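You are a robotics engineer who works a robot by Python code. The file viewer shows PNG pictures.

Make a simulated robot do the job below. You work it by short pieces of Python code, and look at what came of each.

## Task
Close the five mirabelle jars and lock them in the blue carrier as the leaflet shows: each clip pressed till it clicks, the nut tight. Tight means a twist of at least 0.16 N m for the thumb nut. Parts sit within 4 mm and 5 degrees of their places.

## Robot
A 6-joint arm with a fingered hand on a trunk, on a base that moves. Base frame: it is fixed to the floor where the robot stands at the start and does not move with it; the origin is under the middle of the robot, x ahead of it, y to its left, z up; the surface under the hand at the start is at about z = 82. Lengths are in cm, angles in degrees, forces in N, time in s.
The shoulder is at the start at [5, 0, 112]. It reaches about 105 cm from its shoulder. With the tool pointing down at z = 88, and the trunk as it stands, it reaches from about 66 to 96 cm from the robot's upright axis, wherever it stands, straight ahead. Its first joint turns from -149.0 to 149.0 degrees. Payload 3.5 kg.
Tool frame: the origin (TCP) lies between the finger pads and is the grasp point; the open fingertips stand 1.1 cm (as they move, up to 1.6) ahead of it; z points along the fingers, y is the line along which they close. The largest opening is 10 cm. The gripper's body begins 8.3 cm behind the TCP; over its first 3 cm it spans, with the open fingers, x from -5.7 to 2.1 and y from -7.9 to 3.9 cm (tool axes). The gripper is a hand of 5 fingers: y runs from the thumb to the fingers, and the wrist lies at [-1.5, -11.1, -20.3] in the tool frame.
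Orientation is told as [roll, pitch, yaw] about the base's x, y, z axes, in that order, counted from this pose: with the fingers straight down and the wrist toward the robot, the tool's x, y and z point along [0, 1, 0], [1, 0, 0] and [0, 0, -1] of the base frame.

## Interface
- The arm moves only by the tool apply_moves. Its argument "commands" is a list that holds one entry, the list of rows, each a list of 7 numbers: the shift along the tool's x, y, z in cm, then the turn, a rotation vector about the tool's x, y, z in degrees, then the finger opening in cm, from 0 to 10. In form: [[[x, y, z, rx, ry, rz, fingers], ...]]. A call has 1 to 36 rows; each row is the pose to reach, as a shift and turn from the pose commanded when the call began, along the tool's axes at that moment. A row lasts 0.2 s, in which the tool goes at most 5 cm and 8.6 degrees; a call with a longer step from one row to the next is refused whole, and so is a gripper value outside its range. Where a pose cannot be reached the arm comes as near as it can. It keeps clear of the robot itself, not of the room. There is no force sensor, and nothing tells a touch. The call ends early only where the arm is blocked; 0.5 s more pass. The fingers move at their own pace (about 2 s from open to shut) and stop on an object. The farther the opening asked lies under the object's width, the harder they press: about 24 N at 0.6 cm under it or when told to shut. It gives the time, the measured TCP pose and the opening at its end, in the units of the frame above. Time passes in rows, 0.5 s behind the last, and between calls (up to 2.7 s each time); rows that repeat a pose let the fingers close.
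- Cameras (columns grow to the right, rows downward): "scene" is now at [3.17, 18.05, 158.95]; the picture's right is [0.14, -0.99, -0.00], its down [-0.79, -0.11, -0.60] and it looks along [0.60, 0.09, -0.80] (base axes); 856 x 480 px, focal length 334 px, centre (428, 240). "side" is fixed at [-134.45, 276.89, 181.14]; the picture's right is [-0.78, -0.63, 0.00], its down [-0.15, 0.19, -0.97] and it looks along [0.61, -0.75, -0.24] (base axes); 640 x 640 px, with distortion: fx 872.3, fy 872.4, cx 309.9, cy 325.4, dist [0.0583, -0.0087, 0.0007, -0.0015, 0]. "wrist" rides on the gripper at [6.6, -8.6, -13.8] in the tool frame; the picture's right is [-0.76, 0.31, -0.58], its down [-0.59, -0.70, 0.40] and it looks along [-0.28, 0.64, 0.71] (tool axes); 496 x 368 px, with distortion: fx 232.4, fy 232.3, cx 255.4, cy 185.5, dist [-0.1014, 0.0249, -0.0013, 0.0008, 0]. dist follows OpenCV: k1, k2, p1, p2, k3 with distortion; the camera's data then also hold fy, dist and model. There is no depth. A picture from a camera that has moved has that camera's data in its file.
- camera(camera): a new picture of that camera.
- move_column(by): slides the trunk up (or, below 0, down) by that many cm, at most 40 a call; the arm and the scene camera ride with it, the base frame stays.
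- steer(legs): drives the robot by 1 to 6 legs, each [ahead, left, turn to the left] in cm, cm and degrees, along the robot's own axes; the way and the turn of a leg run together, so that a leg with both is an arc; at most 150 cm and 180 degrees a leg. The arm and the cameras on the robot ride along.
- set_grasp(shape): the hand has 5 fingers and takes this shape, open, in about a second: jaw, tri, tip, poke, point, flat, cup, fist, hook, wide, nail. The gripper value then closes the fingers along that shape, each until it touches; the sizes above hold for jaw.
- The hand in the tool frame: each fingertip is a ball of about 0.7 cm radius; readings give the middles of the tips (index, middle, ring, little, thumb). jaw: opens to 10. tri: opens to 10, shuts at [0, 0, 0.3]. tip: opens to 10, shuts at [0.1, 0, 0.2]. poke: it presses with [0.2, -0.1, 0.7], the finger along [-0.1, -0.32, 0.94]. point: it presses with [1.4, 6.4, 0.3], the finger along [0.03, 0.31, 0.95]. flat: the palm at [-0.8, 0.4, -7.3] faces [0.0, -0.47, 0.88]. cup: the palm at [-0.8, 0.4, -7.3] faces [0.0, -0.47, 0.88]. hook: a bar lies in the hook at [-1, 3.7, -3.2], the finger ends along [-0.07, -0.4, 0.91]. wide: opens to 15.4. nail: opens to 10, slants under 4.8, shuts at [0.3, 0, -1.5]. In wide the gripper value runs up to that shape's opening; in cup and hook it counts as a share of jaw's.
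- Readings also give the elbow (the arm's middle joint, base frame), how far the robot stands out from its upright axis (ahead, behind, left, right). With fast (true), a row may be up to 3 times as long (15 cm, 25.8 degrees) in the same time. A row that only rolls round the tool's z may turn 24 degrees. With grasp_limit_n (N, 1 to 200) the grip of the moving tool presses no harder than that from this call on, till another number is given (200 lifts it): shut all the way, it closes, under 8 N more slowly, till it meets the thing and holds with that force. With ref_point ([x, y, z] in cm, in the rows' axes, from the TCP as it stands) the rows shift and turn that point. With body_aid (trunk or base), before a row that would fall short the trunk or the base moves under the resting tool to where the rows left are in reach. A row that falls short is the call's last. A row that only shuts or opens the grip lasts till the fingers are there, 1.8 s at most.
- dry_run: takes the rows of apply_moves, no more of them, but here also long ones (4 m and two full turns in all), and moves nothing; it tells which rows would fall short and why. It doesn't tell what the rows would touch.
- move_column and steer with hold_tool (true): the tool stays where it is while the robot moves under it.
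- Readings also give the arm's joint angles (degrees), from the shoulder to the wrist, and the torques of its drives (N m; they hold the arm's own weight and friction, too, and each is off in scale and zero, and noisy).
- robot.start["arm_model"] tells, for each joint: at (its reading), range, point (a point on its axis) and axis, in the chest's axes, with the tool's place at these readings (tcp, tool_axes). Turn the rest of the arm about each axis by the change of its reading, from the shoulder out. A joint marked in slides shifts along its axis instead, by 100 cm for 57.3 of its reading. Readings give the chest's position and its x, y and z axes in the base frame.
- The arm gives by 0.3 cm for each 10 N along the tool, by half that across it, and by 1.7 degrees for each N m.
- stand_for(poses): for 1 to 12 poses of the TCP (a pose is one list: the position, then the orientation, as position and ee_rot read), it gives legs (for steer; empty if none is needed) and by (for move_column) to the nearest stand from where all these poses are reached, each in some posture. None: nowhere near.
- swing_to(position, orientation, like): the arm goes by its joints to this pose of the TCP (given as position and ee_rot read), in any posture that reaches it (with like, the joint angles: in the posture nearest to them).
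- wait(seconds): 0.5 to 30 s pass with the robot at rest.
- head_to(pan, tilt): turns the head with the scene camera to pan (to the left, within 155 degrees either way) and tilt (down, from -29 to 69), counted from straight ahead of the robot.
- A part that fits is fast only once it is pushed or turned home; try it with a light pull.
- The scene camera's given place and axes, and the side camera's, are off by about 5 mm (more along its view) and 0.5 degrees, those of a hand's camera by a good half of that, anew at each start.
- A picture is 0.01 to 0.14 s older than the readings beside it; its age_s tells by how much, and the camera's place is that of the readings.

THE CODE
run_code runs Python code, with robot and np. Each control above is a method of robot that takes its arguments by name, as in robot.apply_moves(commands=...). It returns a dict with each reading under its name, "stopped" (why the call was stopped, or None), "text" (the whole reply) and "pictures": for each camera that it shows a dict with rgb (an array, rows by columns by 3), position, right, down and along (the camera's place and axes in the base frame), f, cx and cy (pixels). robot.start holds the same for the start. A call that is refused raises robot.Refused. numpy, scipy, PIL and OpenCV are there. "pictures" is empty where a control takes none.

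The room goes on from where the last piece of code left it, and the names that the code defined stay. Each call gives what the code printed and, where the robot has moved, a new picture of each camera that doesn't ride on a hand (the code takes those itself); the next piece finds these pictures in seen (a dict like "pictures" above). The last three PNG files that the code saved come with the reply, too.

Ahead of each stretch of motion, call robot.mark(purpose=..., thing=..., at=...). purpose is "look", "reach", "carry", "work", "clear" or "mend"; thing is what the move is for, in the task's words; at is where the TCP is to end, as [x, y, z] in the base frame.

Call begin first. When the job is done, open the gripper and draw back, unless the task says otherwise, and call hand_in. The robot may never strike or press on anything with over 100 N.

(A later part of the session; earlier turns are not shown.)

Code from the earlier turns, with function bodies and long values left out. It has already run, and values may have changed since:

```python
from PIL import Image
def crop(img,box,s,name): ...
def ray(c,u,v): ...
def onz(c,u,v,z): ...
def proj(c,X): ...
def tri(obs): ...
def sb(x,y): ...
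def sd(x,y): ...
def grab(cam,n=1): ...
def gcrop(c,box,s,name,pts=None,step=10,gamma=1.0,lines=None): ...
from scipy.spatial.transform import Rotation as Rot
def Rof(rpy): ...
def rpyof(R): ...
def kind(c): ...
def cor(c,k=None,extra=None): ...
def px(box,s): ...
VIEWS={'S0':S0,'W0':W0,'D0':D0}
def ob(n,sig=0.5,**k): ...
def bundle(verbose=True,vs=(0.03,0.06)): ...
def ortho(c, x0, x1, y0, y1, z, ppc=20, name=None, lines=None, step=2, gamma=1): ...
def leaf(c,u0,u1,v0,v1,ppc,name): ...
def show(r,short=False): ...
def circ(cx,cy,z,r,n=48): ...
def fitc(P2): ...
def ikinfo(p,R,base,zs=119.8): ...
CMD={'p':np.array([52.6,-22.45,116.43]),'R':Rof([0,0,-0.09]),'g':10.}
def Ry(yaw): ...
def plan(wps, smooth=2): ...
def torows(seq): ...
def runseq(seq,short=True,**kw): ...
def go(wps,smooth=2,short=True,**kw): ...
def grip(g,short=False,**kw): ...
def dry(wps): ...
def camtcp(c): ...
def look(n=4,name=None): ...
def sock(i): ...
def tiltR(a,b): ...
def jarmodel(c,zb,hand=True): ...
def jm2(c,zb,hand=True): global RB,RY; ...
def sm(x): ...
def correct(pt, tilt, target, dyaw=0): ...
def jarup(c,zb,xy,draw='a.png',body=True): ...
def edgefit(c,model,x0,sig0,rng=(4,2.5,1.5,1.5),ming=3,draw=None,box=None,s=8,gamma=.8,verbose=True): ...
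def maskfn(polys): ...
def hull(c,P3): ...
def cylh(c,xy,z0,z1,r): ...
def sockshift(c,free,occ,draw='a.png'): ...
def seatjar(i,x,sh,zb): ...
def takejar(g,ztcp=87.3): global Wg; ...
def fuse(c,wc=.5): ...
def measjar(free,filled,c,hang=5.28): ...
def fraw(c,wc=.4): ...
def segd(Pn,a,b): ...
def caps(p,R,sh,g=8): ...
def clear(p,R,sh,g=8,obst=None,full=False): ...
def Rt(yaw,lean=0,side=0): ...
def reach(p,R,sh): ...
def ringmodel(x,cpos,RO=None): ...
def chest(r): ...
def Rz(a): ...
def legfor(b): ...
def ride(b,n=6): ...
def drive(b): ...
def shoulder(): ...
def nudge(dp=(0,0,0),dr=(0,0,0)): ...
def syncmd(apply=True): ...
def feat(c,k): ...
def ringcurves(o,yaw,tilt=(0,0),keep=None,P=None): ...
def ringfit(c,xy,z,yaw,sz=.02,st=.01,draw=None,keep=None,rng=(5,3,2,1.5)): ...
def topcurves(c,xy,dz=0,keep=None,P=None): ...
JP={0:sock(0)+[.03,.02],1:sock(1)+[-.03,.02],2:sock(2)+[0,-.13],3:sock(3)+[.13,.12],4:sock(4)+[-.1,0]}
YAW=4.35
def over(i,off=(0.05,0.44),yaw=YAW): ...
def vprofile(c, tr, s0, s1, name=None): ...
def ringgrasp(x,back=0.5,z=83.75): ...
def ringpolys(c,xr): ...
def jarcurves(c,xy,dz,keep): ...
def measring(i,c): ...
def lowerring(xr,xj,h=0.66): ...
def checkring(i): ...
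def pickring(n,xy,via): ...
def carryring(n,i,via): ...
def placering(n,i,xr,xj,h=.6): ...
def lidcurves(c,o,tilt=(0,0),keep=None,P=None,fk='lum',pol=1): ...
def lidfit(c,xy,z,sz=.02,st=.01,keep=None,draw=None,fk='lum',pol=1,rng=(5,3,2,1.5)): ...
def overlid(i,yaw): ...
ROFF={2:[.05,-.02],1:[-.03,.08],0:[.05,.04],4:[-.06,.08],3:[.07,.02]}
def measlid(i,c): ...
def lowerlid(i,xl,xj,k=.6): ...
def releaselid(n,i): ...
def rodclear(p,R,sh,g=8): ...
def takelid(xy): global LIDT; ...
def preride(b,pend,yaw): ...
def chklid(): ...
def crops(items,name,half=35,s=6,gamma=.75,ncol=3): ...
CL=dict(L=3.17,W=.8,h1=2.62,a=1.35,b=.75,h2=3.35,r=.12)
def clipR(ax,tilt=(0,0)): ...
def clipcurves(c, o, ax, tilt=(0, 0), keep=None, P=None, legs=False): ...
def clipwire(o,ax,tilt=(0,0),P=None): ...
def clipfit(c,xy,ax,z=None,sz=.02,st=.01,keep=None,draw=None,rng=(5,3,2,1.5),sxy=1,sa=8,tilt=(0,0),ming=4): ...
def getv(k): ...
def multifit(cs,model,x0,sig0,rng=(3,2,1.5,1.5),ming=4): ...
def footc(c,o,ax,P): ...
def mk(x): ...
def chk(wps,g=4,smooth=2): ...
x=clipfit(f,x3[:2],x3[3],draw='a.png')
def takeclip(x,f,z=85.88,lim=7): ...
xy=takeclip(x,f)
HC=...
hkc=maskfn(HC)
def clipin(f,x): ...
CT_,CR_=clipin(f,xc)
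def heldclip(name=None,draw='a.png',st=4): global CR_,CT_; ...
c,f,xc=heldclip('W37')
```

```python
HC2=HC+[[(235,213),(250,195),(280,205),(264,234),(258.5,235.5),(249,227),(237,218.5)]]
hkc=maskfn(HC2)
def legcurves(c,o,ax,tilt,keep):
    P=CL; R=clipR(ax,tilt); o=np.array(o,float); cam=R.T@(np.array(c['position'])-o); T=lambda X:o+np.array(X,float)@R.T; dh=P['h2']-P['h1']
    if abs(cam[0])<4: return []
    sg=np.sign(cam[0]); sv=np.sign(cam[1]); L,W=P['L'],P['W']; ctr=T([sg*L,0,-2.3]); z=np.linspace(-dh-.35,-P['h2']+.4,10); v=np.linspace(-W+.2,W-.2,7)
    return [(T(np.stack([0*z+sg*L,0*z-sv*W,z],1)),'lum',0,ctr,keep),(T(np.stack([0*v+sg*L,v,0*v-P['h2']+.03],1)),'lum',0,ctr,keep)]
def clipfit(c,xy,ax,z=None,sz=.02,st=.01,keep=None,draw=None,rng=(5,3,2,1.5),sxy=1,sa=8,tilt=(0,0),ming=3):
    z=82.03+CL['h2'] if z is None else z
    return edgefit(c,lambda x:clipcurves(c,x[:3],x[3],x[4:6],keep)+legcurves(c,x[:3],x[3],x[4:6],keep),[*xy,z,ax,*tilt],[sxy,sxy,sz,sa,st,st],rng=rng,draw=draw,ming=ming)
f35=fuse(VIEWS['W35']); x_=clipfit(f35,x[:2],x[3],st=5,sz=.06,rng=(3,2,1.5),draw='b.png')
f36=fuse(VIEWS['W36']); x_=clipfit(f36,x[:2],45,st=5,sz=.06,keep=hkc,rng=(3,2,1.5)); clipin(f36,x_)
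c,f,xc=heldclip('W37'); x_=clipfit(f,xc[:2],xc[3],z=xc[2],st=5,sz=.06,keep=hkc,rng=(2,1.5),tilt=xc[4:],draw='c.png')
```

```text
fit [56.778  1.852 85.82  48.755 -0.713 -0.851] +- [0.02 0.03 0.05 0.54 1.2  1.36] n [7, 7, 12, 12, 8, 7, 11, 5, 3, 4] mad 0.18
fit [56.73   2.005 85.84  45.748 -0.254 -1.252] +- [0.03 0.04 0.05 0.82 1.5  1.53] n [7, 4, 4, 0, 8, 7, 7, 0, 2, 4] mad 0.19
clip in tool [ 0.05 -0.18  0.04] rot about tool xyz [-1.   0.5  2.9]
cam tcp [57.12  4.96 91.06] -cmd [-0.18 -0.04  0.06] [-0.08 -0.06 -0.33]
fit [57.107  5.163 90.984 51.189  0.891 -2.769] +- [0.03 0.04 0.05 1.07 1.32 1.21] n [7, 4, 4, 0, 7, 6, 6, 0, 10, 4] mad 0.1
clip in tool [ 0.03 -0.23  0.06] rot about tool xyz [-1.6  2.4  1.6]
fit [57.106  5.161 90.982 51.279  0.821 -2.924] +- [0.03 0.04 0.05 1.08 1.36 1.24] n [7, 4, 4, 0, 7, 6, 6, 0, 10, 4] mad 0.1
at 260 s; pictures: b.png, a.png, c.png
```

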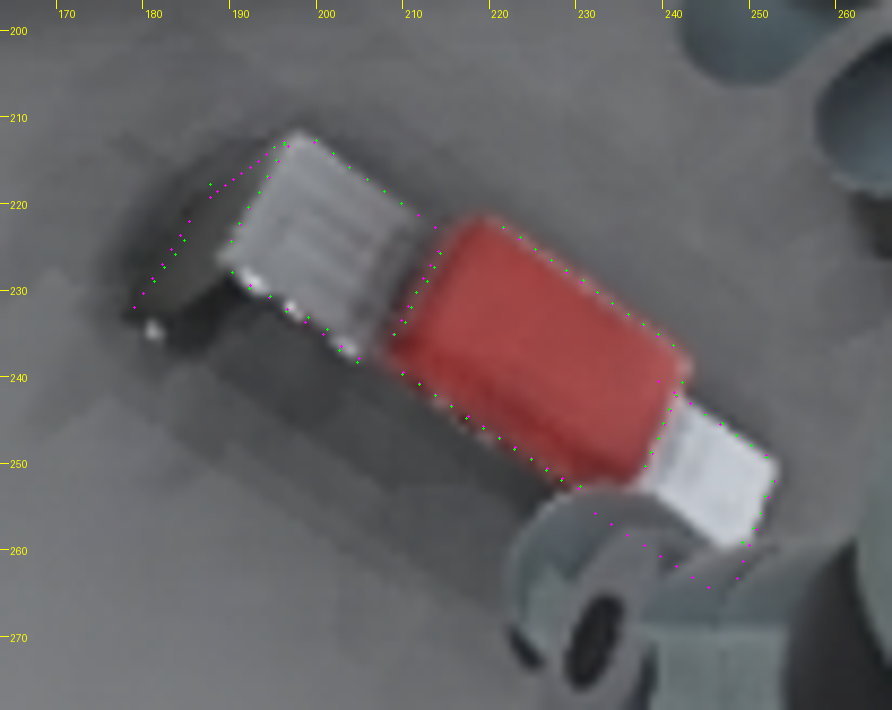

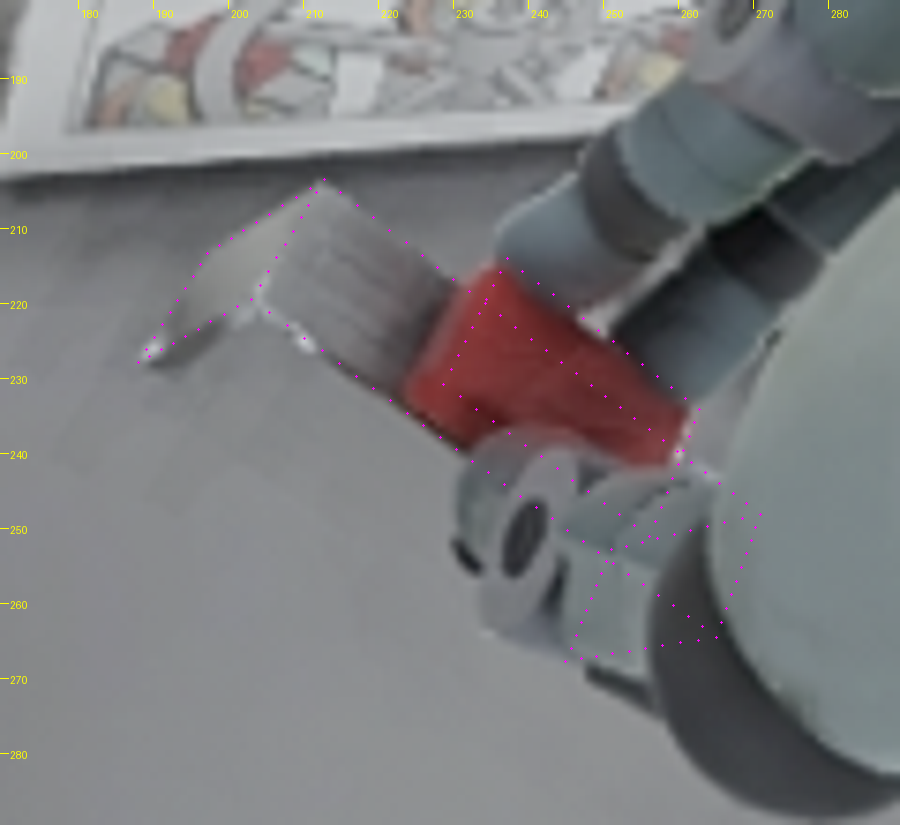

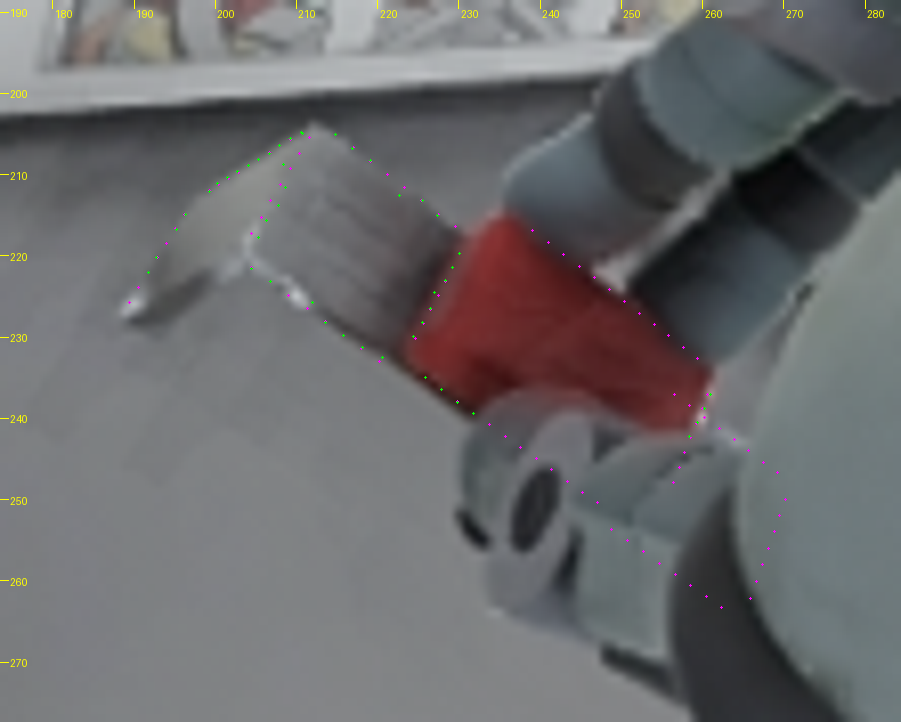

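```python
def setCR(e):
    global CR_
    CR_=Rot.from_rotvec(np.radians(e)).as_matrix()@np.diag([1,-1,-1])
def clippose(xy,z):
    R=Rz(YAW+90)@CR_.T; return np.r_[xy,z]-R@CT_,R
setCR([-.7,1.7,1.8]); CT_=np.array([.04,-.22,.06])
p,R=clippose(JP[0],95.35); print(p,rpyof(R))
wps=[([60,18,96.3],-22,None,4.5),([56,35,97],-5,None,4.5),(p+[.6,-2.5,1.4],R,None,4),(p+[0,0,1.0],None,None,2),(p,None,None,1)]
o=chk(wps,1.6); assert o[0]>2 and o[1]>1 and o[2]>48.5
r=go(wps,short=False); TAU0=r['joint torques']
c,f,xc=heldclip('W38')
Image.fromarray(c['rgb']).resize((992,736),Image.BICUBIC).save('b.png')
```

```text
[49.567 48.371 95.408] [-1.689  0.726  6.139]
rows 15 leaf (np.float64(6.1), 'fing') rod (np.float64(2.5), 'fing') L 49.7 52.0 q5 57.6
t 263.7 pos [49.51, 48.44, 95.48] rot [-1.7, 0.7, 5.9] open 0.89 stopped None
 tips [[0.83, 1.1, 0.24], [-0.89, 1.1, 0.39], [-2.33, -1.93, -5.57], [-3.18, -1.73, -6.3], [0.04, -1.37, 0.31]]
 q [-24.5, 85.8, 0.0, 2.2, -24.1, -57.2, 40.6] tau [-0.19, 12.77, -0.69, -0.89, 0.02, 0.39, 0.22]
 base [-6.15, 12.52, 14.9] chest [-6.16, 12.42, 119.85] 14.63
  rows 15 err [-0.06  0.07  0.07] [-0.  -0.  -0.2]
cam tcp [49.5 48.5 95.5] -cmd [-0.07  0.13  0.1 ] [-0.1  -0.13 -0.13]
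fit [49.298 48.425 95.378 93.838  0.935 -0.639] +- [0.05 0.02 0.05 0.75 0.55 1.51] n [7, 2, 4, 0, 8, 7, 8, 0, 9, 6] mad 0.16
clip in tool [ 0.03 -0.23  0.07] rot about tool xyz [-1.4  2.6  2.2]
at 264 s; pictures: scene, side, a.png, b.png
```

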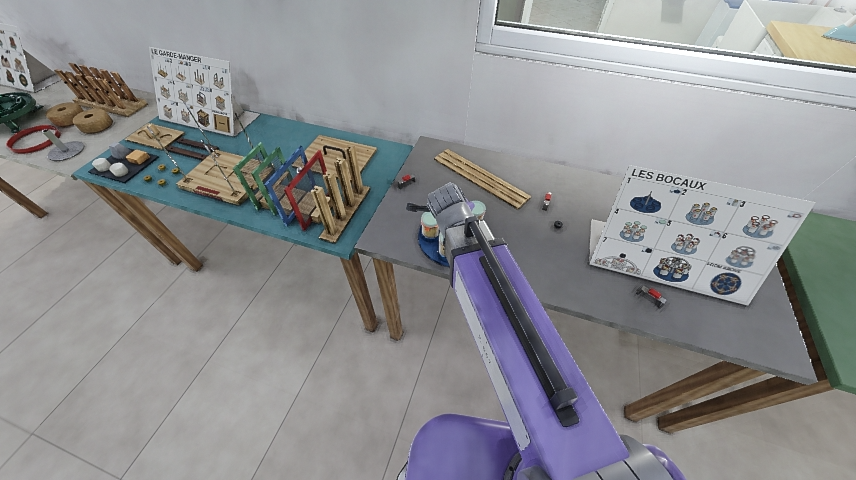

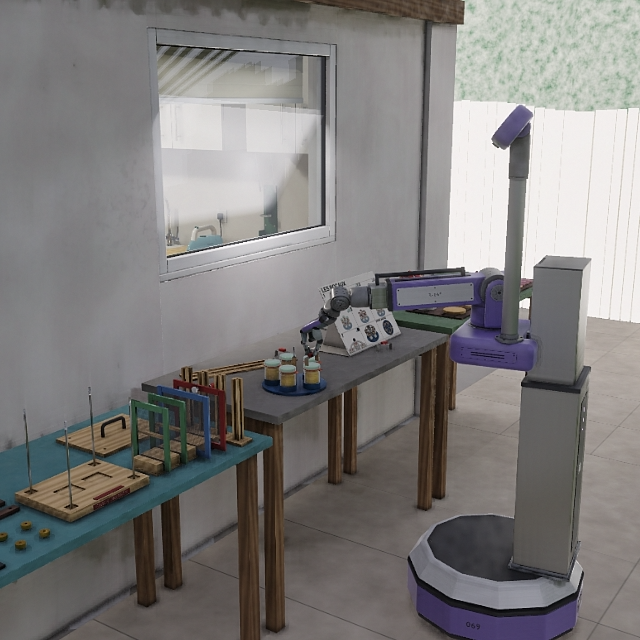

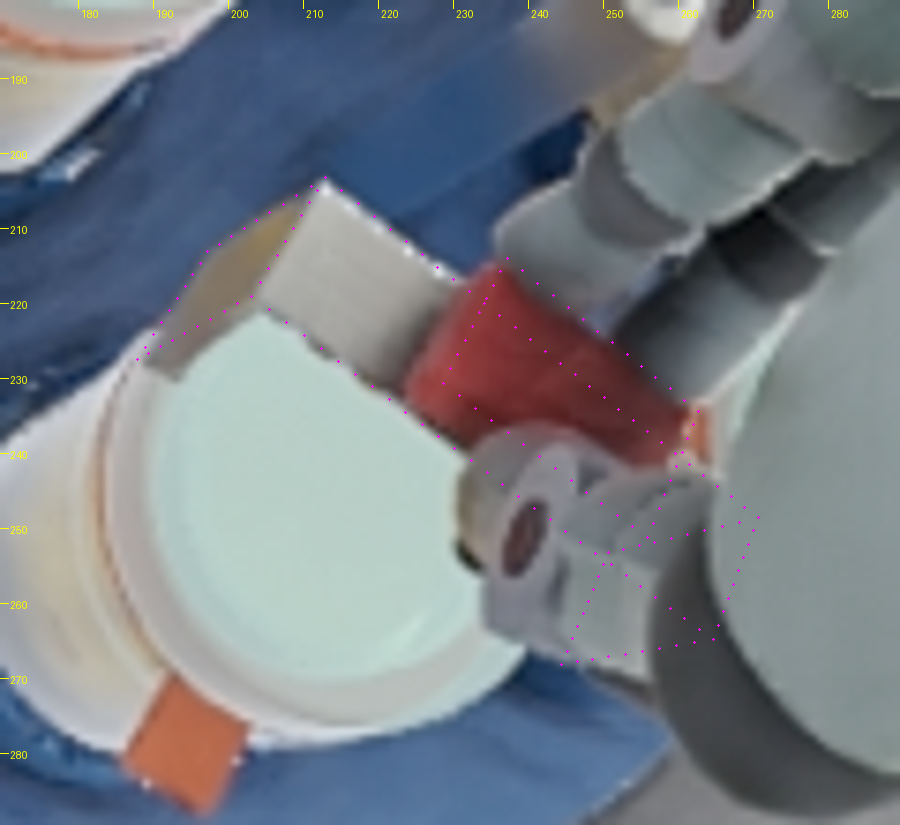

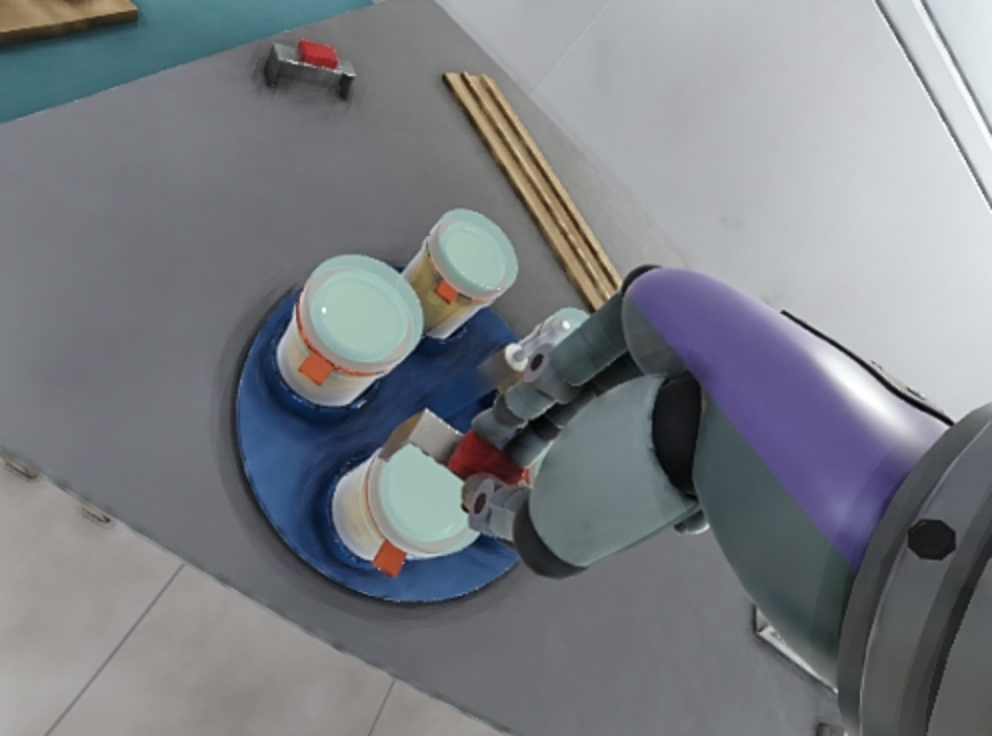

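```python
def lidunder(i,f,xc,draw='b.png'):
    w=clipwire(xc[:3],xc[3],xc[4:]); R=clipR(xc[3],xc[4:]); dh=CL['h2']-CL['h1']; T=lambda X:xc[:3]+np.array(X,float)@R.T
    polys=[hull(f,T([[sx*3.3,sy*.95,z] for sx in(1,-1) for sy in(1,-1) for z in(.1,-dh-.3)]))]
    for s_ in(1,-1): polys.append(hull(f,T([[s_*u,sy*.95,z] for u in(2.6,3.3) for sy in(1,-1) for z in(-dh,-CL['h2']-.1)])))
    polys+=[[(228,238),(245,232),(262,205),(235,205),(250,170),(330,150),(330,300),(255,275),(240,270),(231,267),(228,255)]]
    kp=maskfn(polys)
    def m(x):
        o=np.r_[x[:2],89.9+x[2]]; rc=ringcurves(o+np.r_[x[3:5],0],5.2,(0,0),kp)
        return lidcurves(f,o,(0,0),kp,None,'grn',1)+rc[2:]
    xl=edgefit(f,m,[*JP[i],0,*ROFF[i]],[.3,.3,.07,.07,.07],rng=(3,2,1.5),ming=1.5,draw=draw)
    ft=T([0,0,-CL['h2']]); print('pad-lid',(xc[:2]-xl[:2]).round(2),'feet-lid',(ft[:2]-xl[:2]).round(2),'pad top over lid top',round(xc[2]-(91+xl[2]),2),'JP',JP[i]); return xl,ft
xl,ft=lidunder(0,f,xc)
```

```text
fit [49.393 48.362 -0.018 -0.002  0.132] +- [0.03 0.04 0.07 0.03 0.03] n [3, 20, 7, 7, 7] mad 0.16
pad-lid [-0.09  0.06] feet-lid [-0.05  0.13] pad top over lid top 4.4 JP [49.343 48.386]
at 264 s; pictures: b.png
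```

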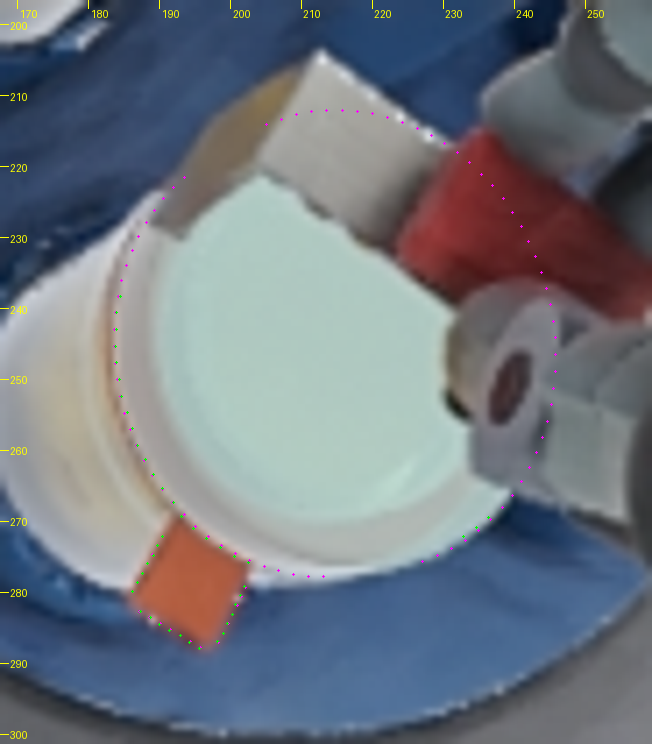

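```python
robot.mark(purpose='work',thing='first clip',at=[*CMD['p'][:2],92.1])
p=CMD['p']+[.04,-.1,0]
r=go([(p+[0,0,-.3],None,None,.4),(p+[0,0,-1.5],None,None,.4)],smooth=1,short=False)
c,f,xc=heldclip('W39'); xl,ft=lidunder(0,f,xc)
```

```text
t 264.9 pos [49.57, 48.29, 93.83] rot [-1.8, 0.6, 6.0] open 0.89 stopped None
 tips [[0.83, 1.1, 0.24], [-0.89, 1.1, 0.39], [-2.33, -1.93, -5.57], [-3.18, -1.73, -6.3], [0.04, -1.37, 0.31]]
 q [-24.3, 84.1, 0.0, 2.3, -24.5, -55.6, 41.2] tau [-0.32, 12.42, -0.43, -2.59, -0.09, 0.39, 0.28]
 base [-6.15, 12.52, 14.9] chest [-6.15, 12.42, 119.85] 14.63
  rows 5 err [-0.04  0.02 -0.08] [-0.1 -0.1 -0.1]
cam tcp [49.66 48.28 93.9 ] -cmd [ 0.06  0.01 -0.01] [-0.09 -0.09 -0.17]
fit [49.324 48.29  93.812 92.546  1.216 -0.213] +- [0.05 0.02 0.05 1.14 0.55 1.67] n [7, 3, 4, 0, 8, 7, 5, 0, 10, 7] mad 0.15
clip in tool [ 0.04 -0.28  0.07] rot about tool xyz [-0.9  3.   3.5]
fit [49.327 48.228 -0.009 -0.014  0.157] +- [0.03 0.04 0.07 0.03 0.03] n [2, 20, 7, 7, 7] mad 0.19
pad-lid [-0.    0.06] feet-lid [0.01 0.14] pad top over lid top 2.82 JP [49.343 48.386]
at 265 s; pictures: scene, side, a.png, b.png
```

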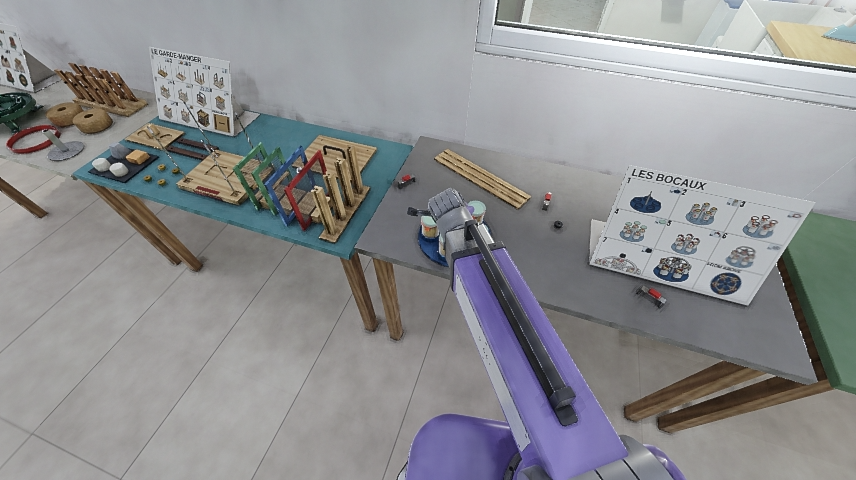

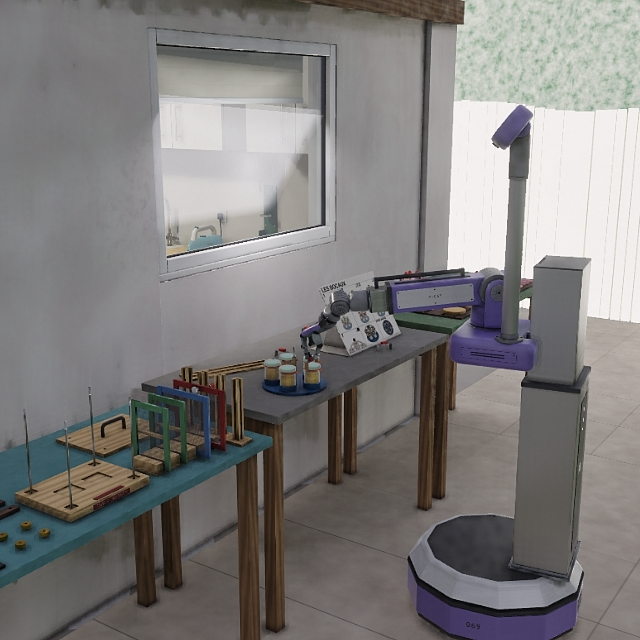

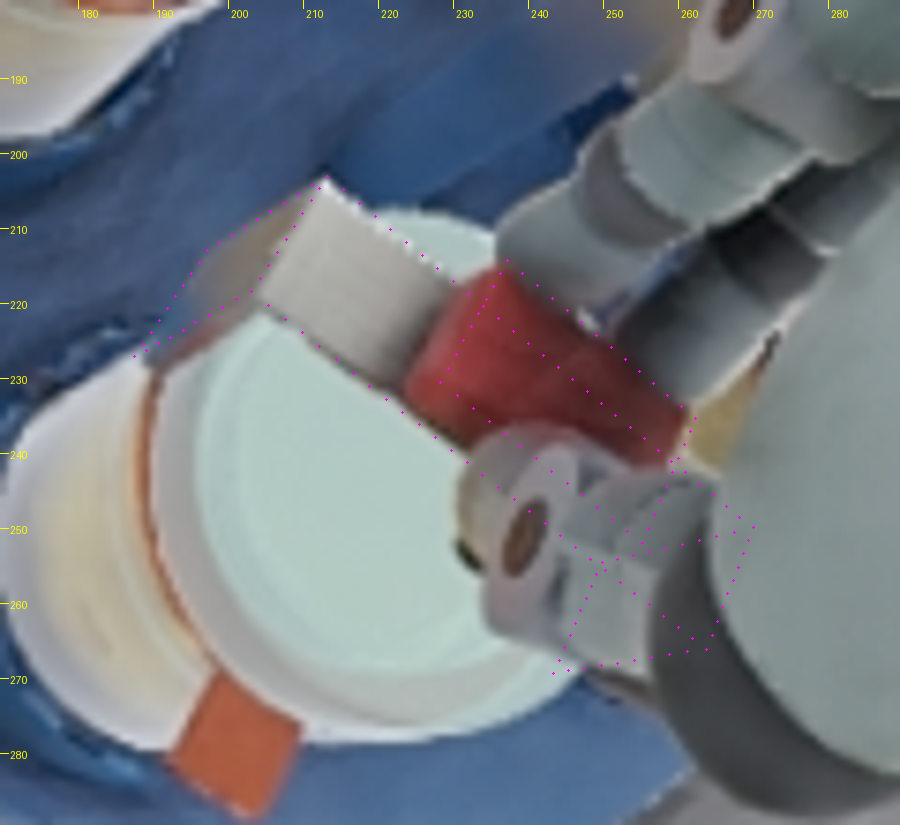

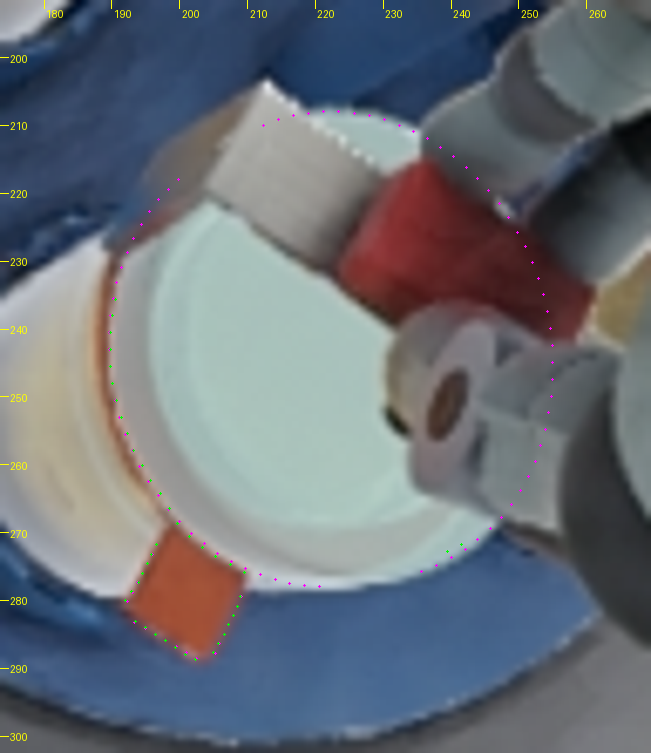

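```python
setCR([-1.2,2.3,2.2]); CT_=np.array([.03,-.23,.07])
r=go([(CMD['p']+[.02,0,-1.75],None,None,.4)],smooth=1,short=False)
c,f,xc=heldclip('W40'); xl,ft=lidunder(0,f,xc)
```

```text
t 266.4 pos [49.56, 48.29, 92.47] rot [-1.8, 0.5, 6.0] open 1.13 stopped None
 tips [[0.86, 1.09, 0.36], [-0.8, 1.02, 0.4], [-2.33, -1.93, -5.57], [-3.18, -1.73, -6.3], [0.04, -1.37, 0.31]]
 q [-24.4, 82.5, 0.0, 2.4, -25.2, -54.1, 42.2] tau [-0.65, 8.47, -0.64, -0.43, 0.5, 0.08, 0.25]
 base [-6.15, 12.52, 14.9] chest [-6.26, 12.38, 119.82] 14.63
  rows 6 err [-0.07  0.02  0.31] [-0.1 -0.2 -0.1]
cam tcp [49.44 48.21 92.47] -cmd [-0.19 -0.06  0.31] [-0.13 -0.25 -0.22]
fit [49.307 48.271 92.249 92.523  2.696 -1.127] +- [0.05 0.02 0.06 1.17 0.58 1.62] n [7, 3, 4, 0, 8, 7, 5, 0, 10, 5] mad 0.15
clip in tool [ 0.04 -0.26  0.07] rot about tool xyz [-1.8  4.4  3.5]
fit [49.458 48.093 -0.043  0.029  0.2  ] +- [0.03 0.03 0.06 0.03 0.03] n [6, 21, 7, 7, 7] mad 0.12
pad-lid [-0.15  0.18] feet-lid [-0.08  0.36] pad top over lid top 1.29 JP [49.343 48.386]
at 266 s; pictures: scene, side, a.png, b.png
```

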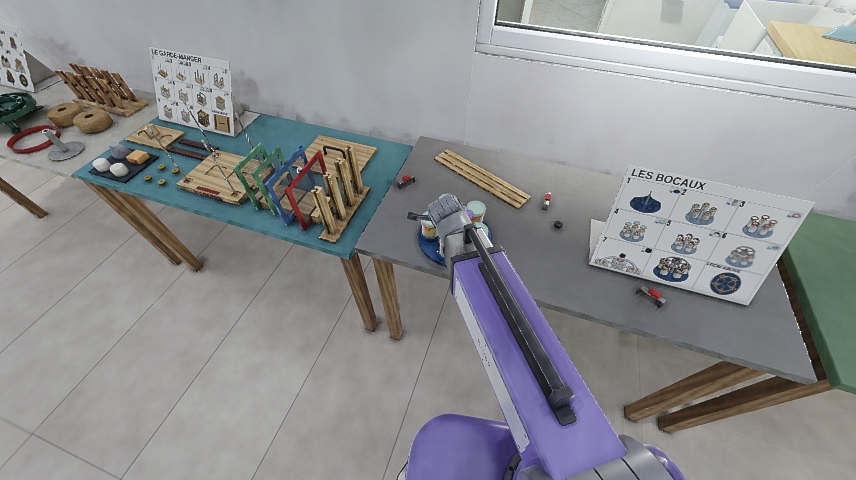

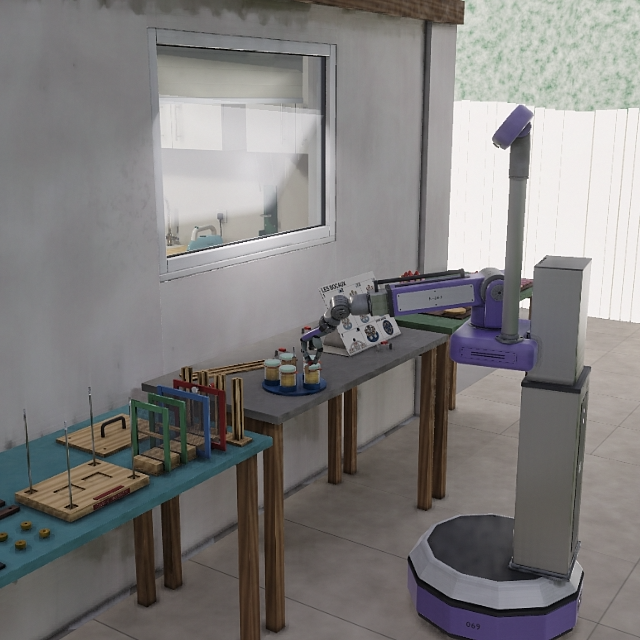

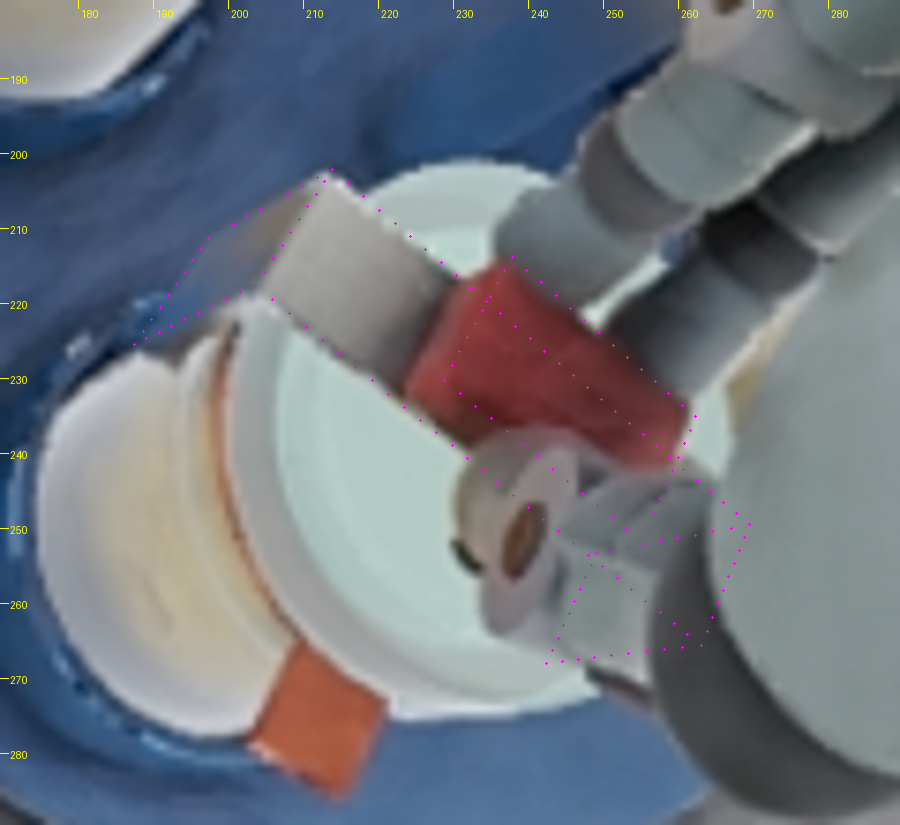

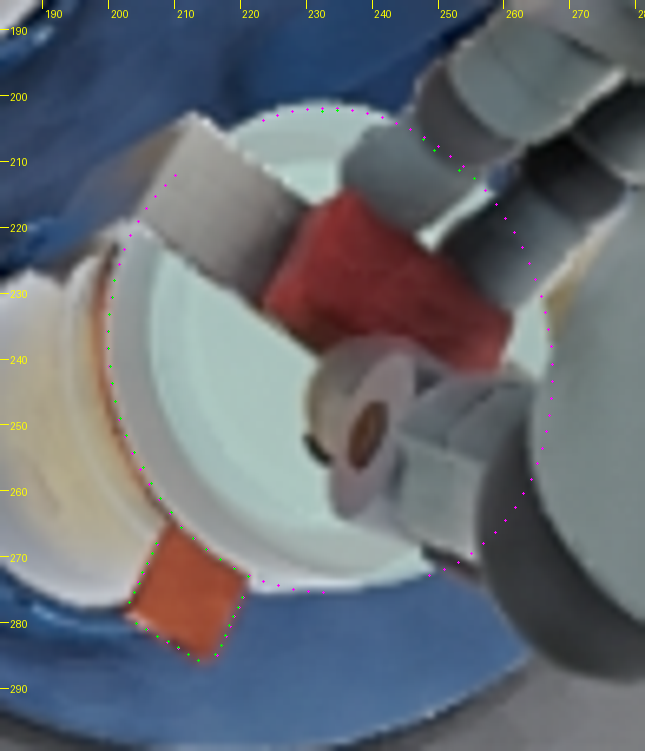

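```python
r=go([(CMD['p']+[0,0,-.5],None,None,.25)],smooth=1,short=False,grasp_limit_n=22)
c,f,xc=heldclip('W41'); xl,ft=lidunder(0,f,xc)
```

```text
t 267.4 pos [49.63, 48.33, 92.41] rot [-1.6, 0.4, 6.1] open 1.2 stopped None
 tips [[0.86, 1.09, 0.36], [-1.28, 1.0, 0.36], [-2.33, -1.93, -5.57], [-3.18, -1.73, -6.3], [0.01, -1.39, 0.21]]
 q [-24.3, 82.3, 0.0, 2.4, -25.0, -53.7, 42.1] tau [0.95, 3.83, -0.52, 0.29, 0.66, -0.84, 0.15]
 base [-6.15, 12.52, 14.9] chest [-6.29, 12.36, 119.82] 14.64
  rows 3 err [0.   0.06 0.75] [ 0.1 -0.3 -0. ]
cam tcp [49.37 48.2  92.5 ] -cmd [-0.26 -0.07  0.84] [-0.   -0.29 -0.04]
fit [49.347 48.199 91.997 93.185  2.763 -2.231] +- [0.05 0.02 0.06 1.07 0.54 1.56] n [7, 3, 4, 0, 8, 7, 6, 0, 9, 7] mad 0.15
clip in tool [-0.05 -0.23  0.06] rot about tool xyz [-2.9  4.3  3. ]
fit [49.386 48.113 -0.022  0.022  0.214] +- [0.03 0.03 0.07 0.03 0.03] n [2, 21, 7, 7, 7] mad 0.18
pad-lid [-0.04  0.09] feet-lid [0.11 0.27] pad top over lid top 1.02 JP [49.343 48.386]
at 267 s; pictures: scene, side, a.png, b.png
```

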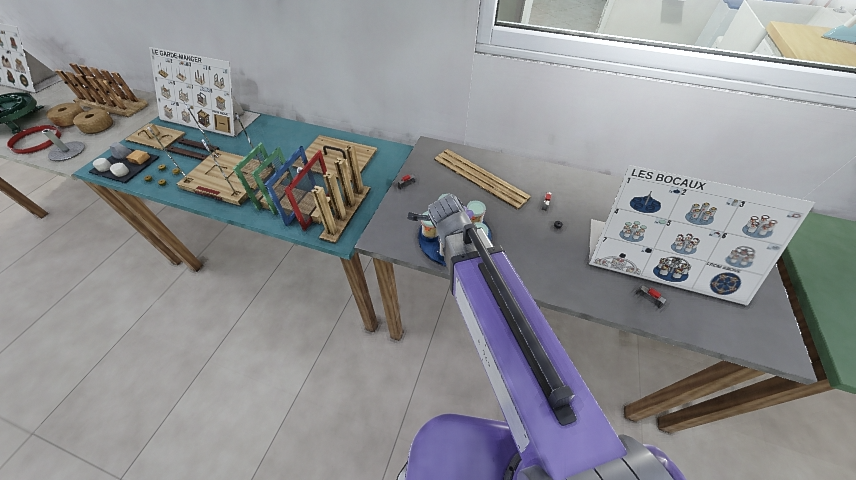

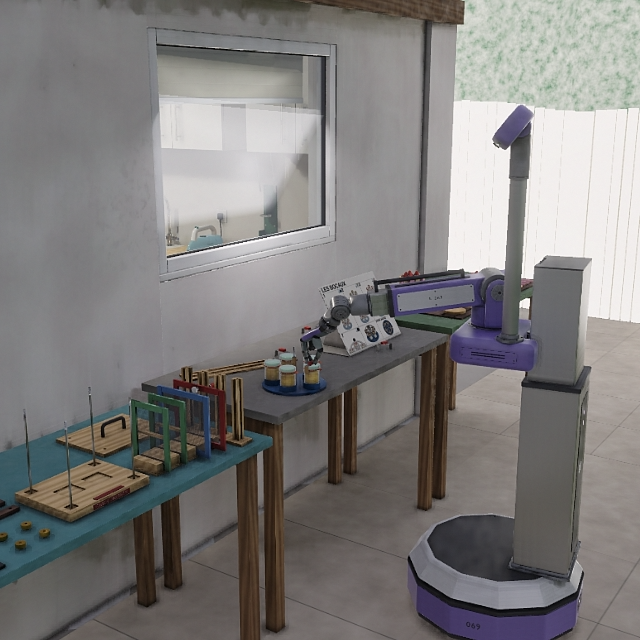

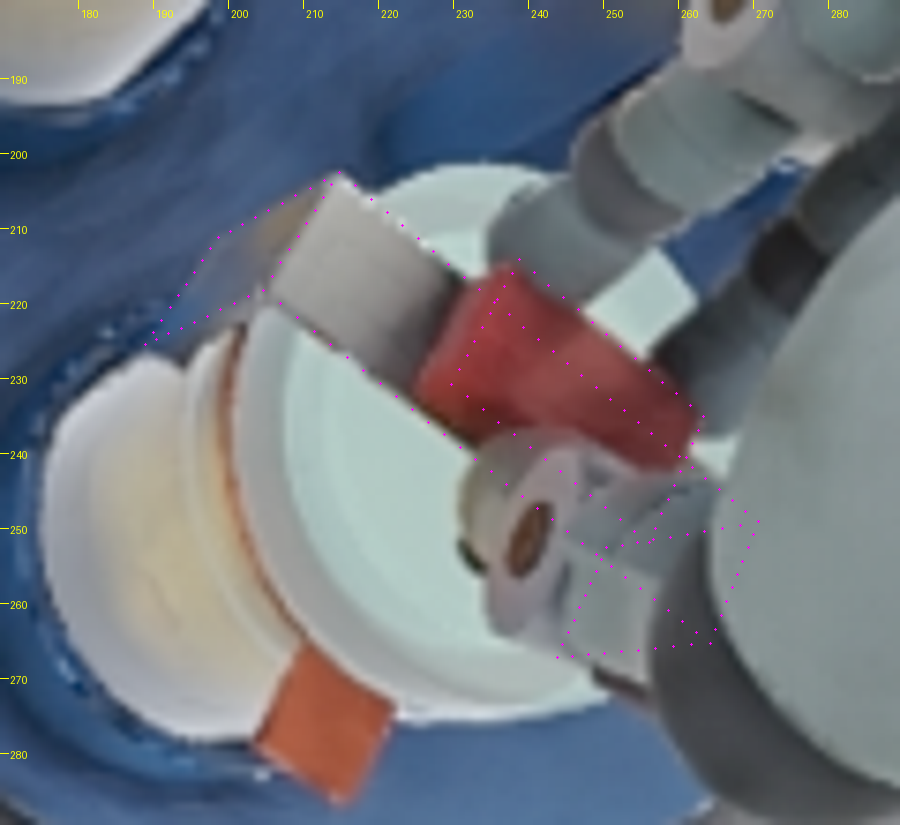

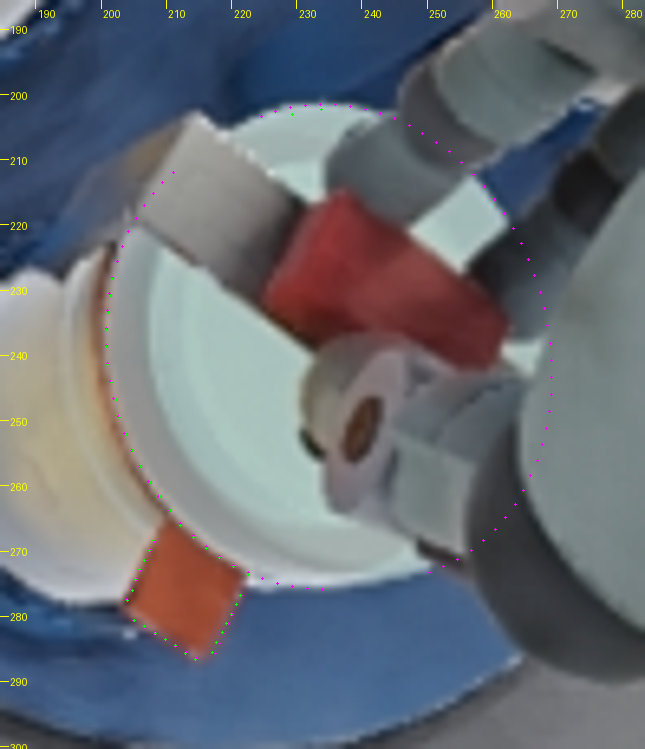

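```python
c38=fuse(VIEWS['W38']); 
ims=[]
L_=[proj(c38,circ(49.34,48.39,z,2.925,90)) for z in (89.6,89.2,88.8)]+[proj(c38,circ(49.34,48.39,88.8,2.7,90))]
gcrop(c38,(165,205,225,295),9,'a.png',lines=L_,gamma=1.5)
A=[gcrop(VIEWS[k],(172,195,232,255),10,None,gamma=1.0) for k in ('W38','W39','W40','W41')]
W=Image.new('RGB',(1200,1200))
for i,im in enumerate(A): W.paste(im,(600*(i%2),600*(i//2)))
W.save('b.png')
sd=grab('side',8); gcrop(sd,(255,335,335,400),12,'c.png')
```

```text
at 267 s; pictures: a.png, b.png, c.png
```

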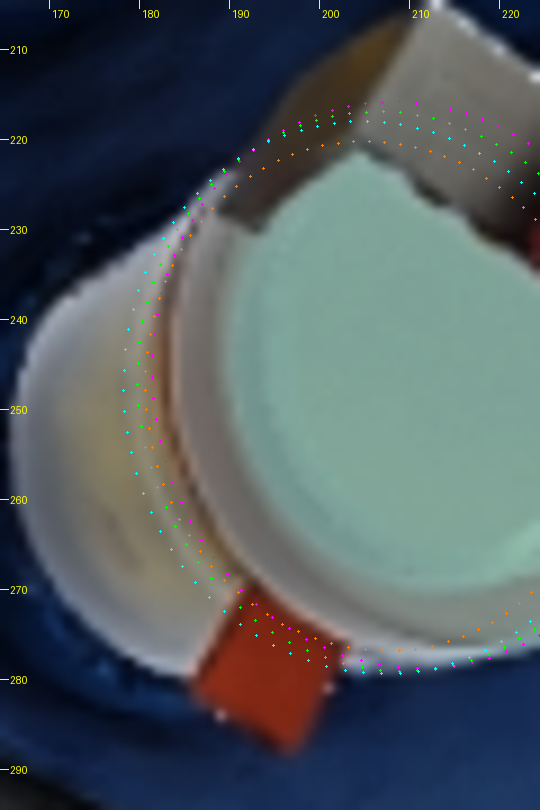

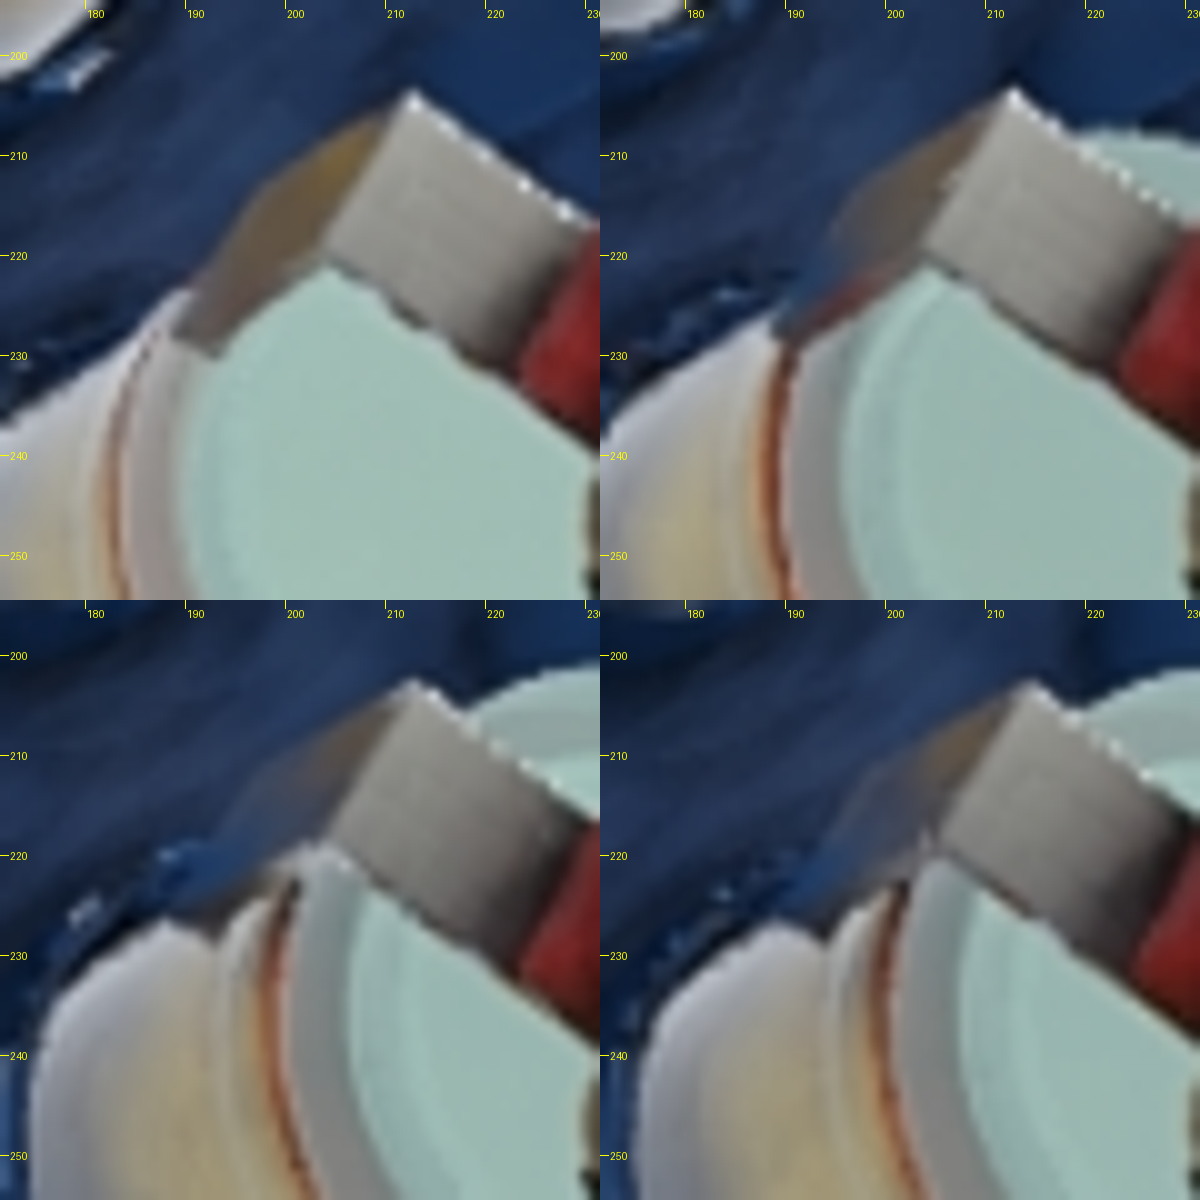

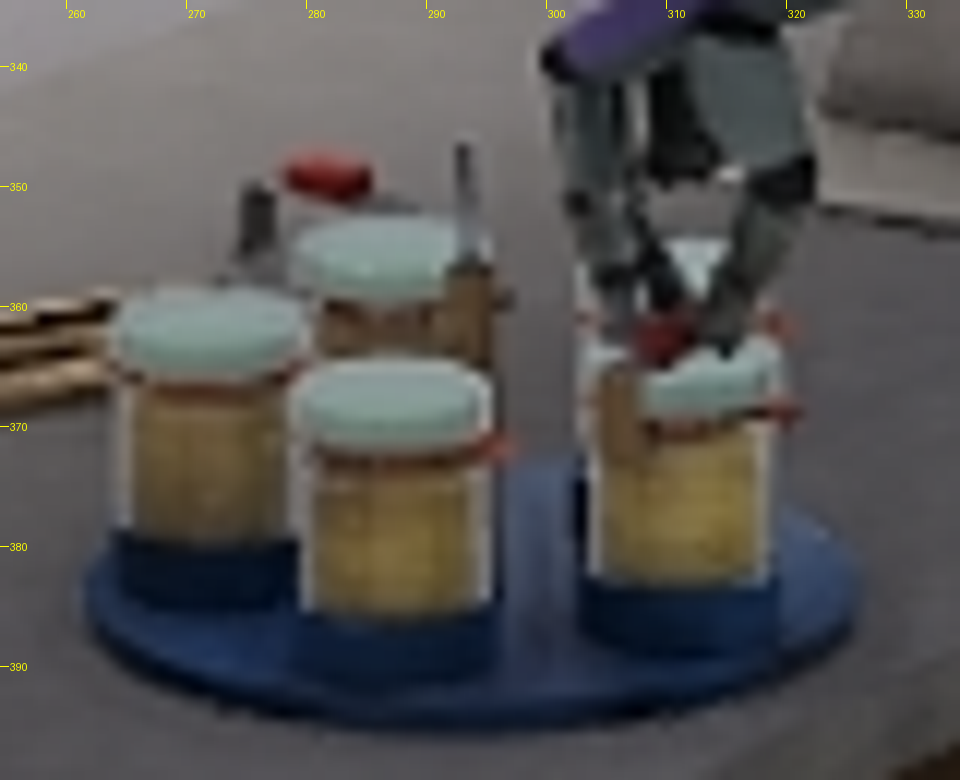

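```python
r=go([([*CMD['p'][:2],92.85],None,None,.4)],smooth=1,short=False)
c,f,xc=heldclip('W42'); xl,ft=lidunder(0,f,xc)
A=[gcrop(VIEWS[k],(165,190,285,295),5,None,gamma=1.0) for k in ('W41','W42')]
W=Image.new('RGB',(1200,525))
for i,im in enumerate(A): W.paste(im,(600*(i%2),600*(i//2)))
W.save('b.png')
sd2=grab('side',8); gcrop(sd2,(255,335,335,400),12,'c.png')
```

```text
t 268.7 pos [49.6, 48.33, 92.69] rot [-1.7, 0.7, 6.1] open 0.77 stopped None
 tips [[1.01, 1.13, 0.3], [-0.68, 1.23, 0.38], [-2.33, -1.93, -5.57], [-3.18, -1.73, -6.3], [0.01, -1.39, 0.21]]
 q [-24.3, 82.9, 0.0, 2.4, -24.9, -54.5, 41.8] tau [0.1, 14.06, -0.89, -2.93, -0.23, 0.53, 0.25]
 base [-6.15, 12.52, 14.9] chest [-6.23, 12.43, 119.97] 14.63
  rows 4 err [-0.03  0.06 -0.16] [-0. -0. -0.]
cam tcp [49.57 48.34 92.86] -cmd [-0.05  0.07  0.01] [-0.12 -0.08 -0.16]
fit [49.344 48.355 92.748 95.595  2.458 -0.117] +- [0.05 0.02 0.05 1.02 0.55 1.57] n [7, 4, 4, 0, 7, 7, 6, 0, 10, 7] mad 0.21
clip in tool [ 0.08 -0.26  0.06] rot about tool xyz [-1.   4.2  0.5]
fit [49.323 48.687 -0.004  0.035  0.039] +- [0.04 0.05 0.07 0.04 0.07] n [3, 14, 0, 0, 3] mad 0.71
pad-lid [ 0.02 -0.33] feet-lid [ 0.03 -0.17] pad top over lid top 1.75 JP [49.343 48.386]
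at 270 s; pictures: scene, side, a.png, b.png, c.png
```

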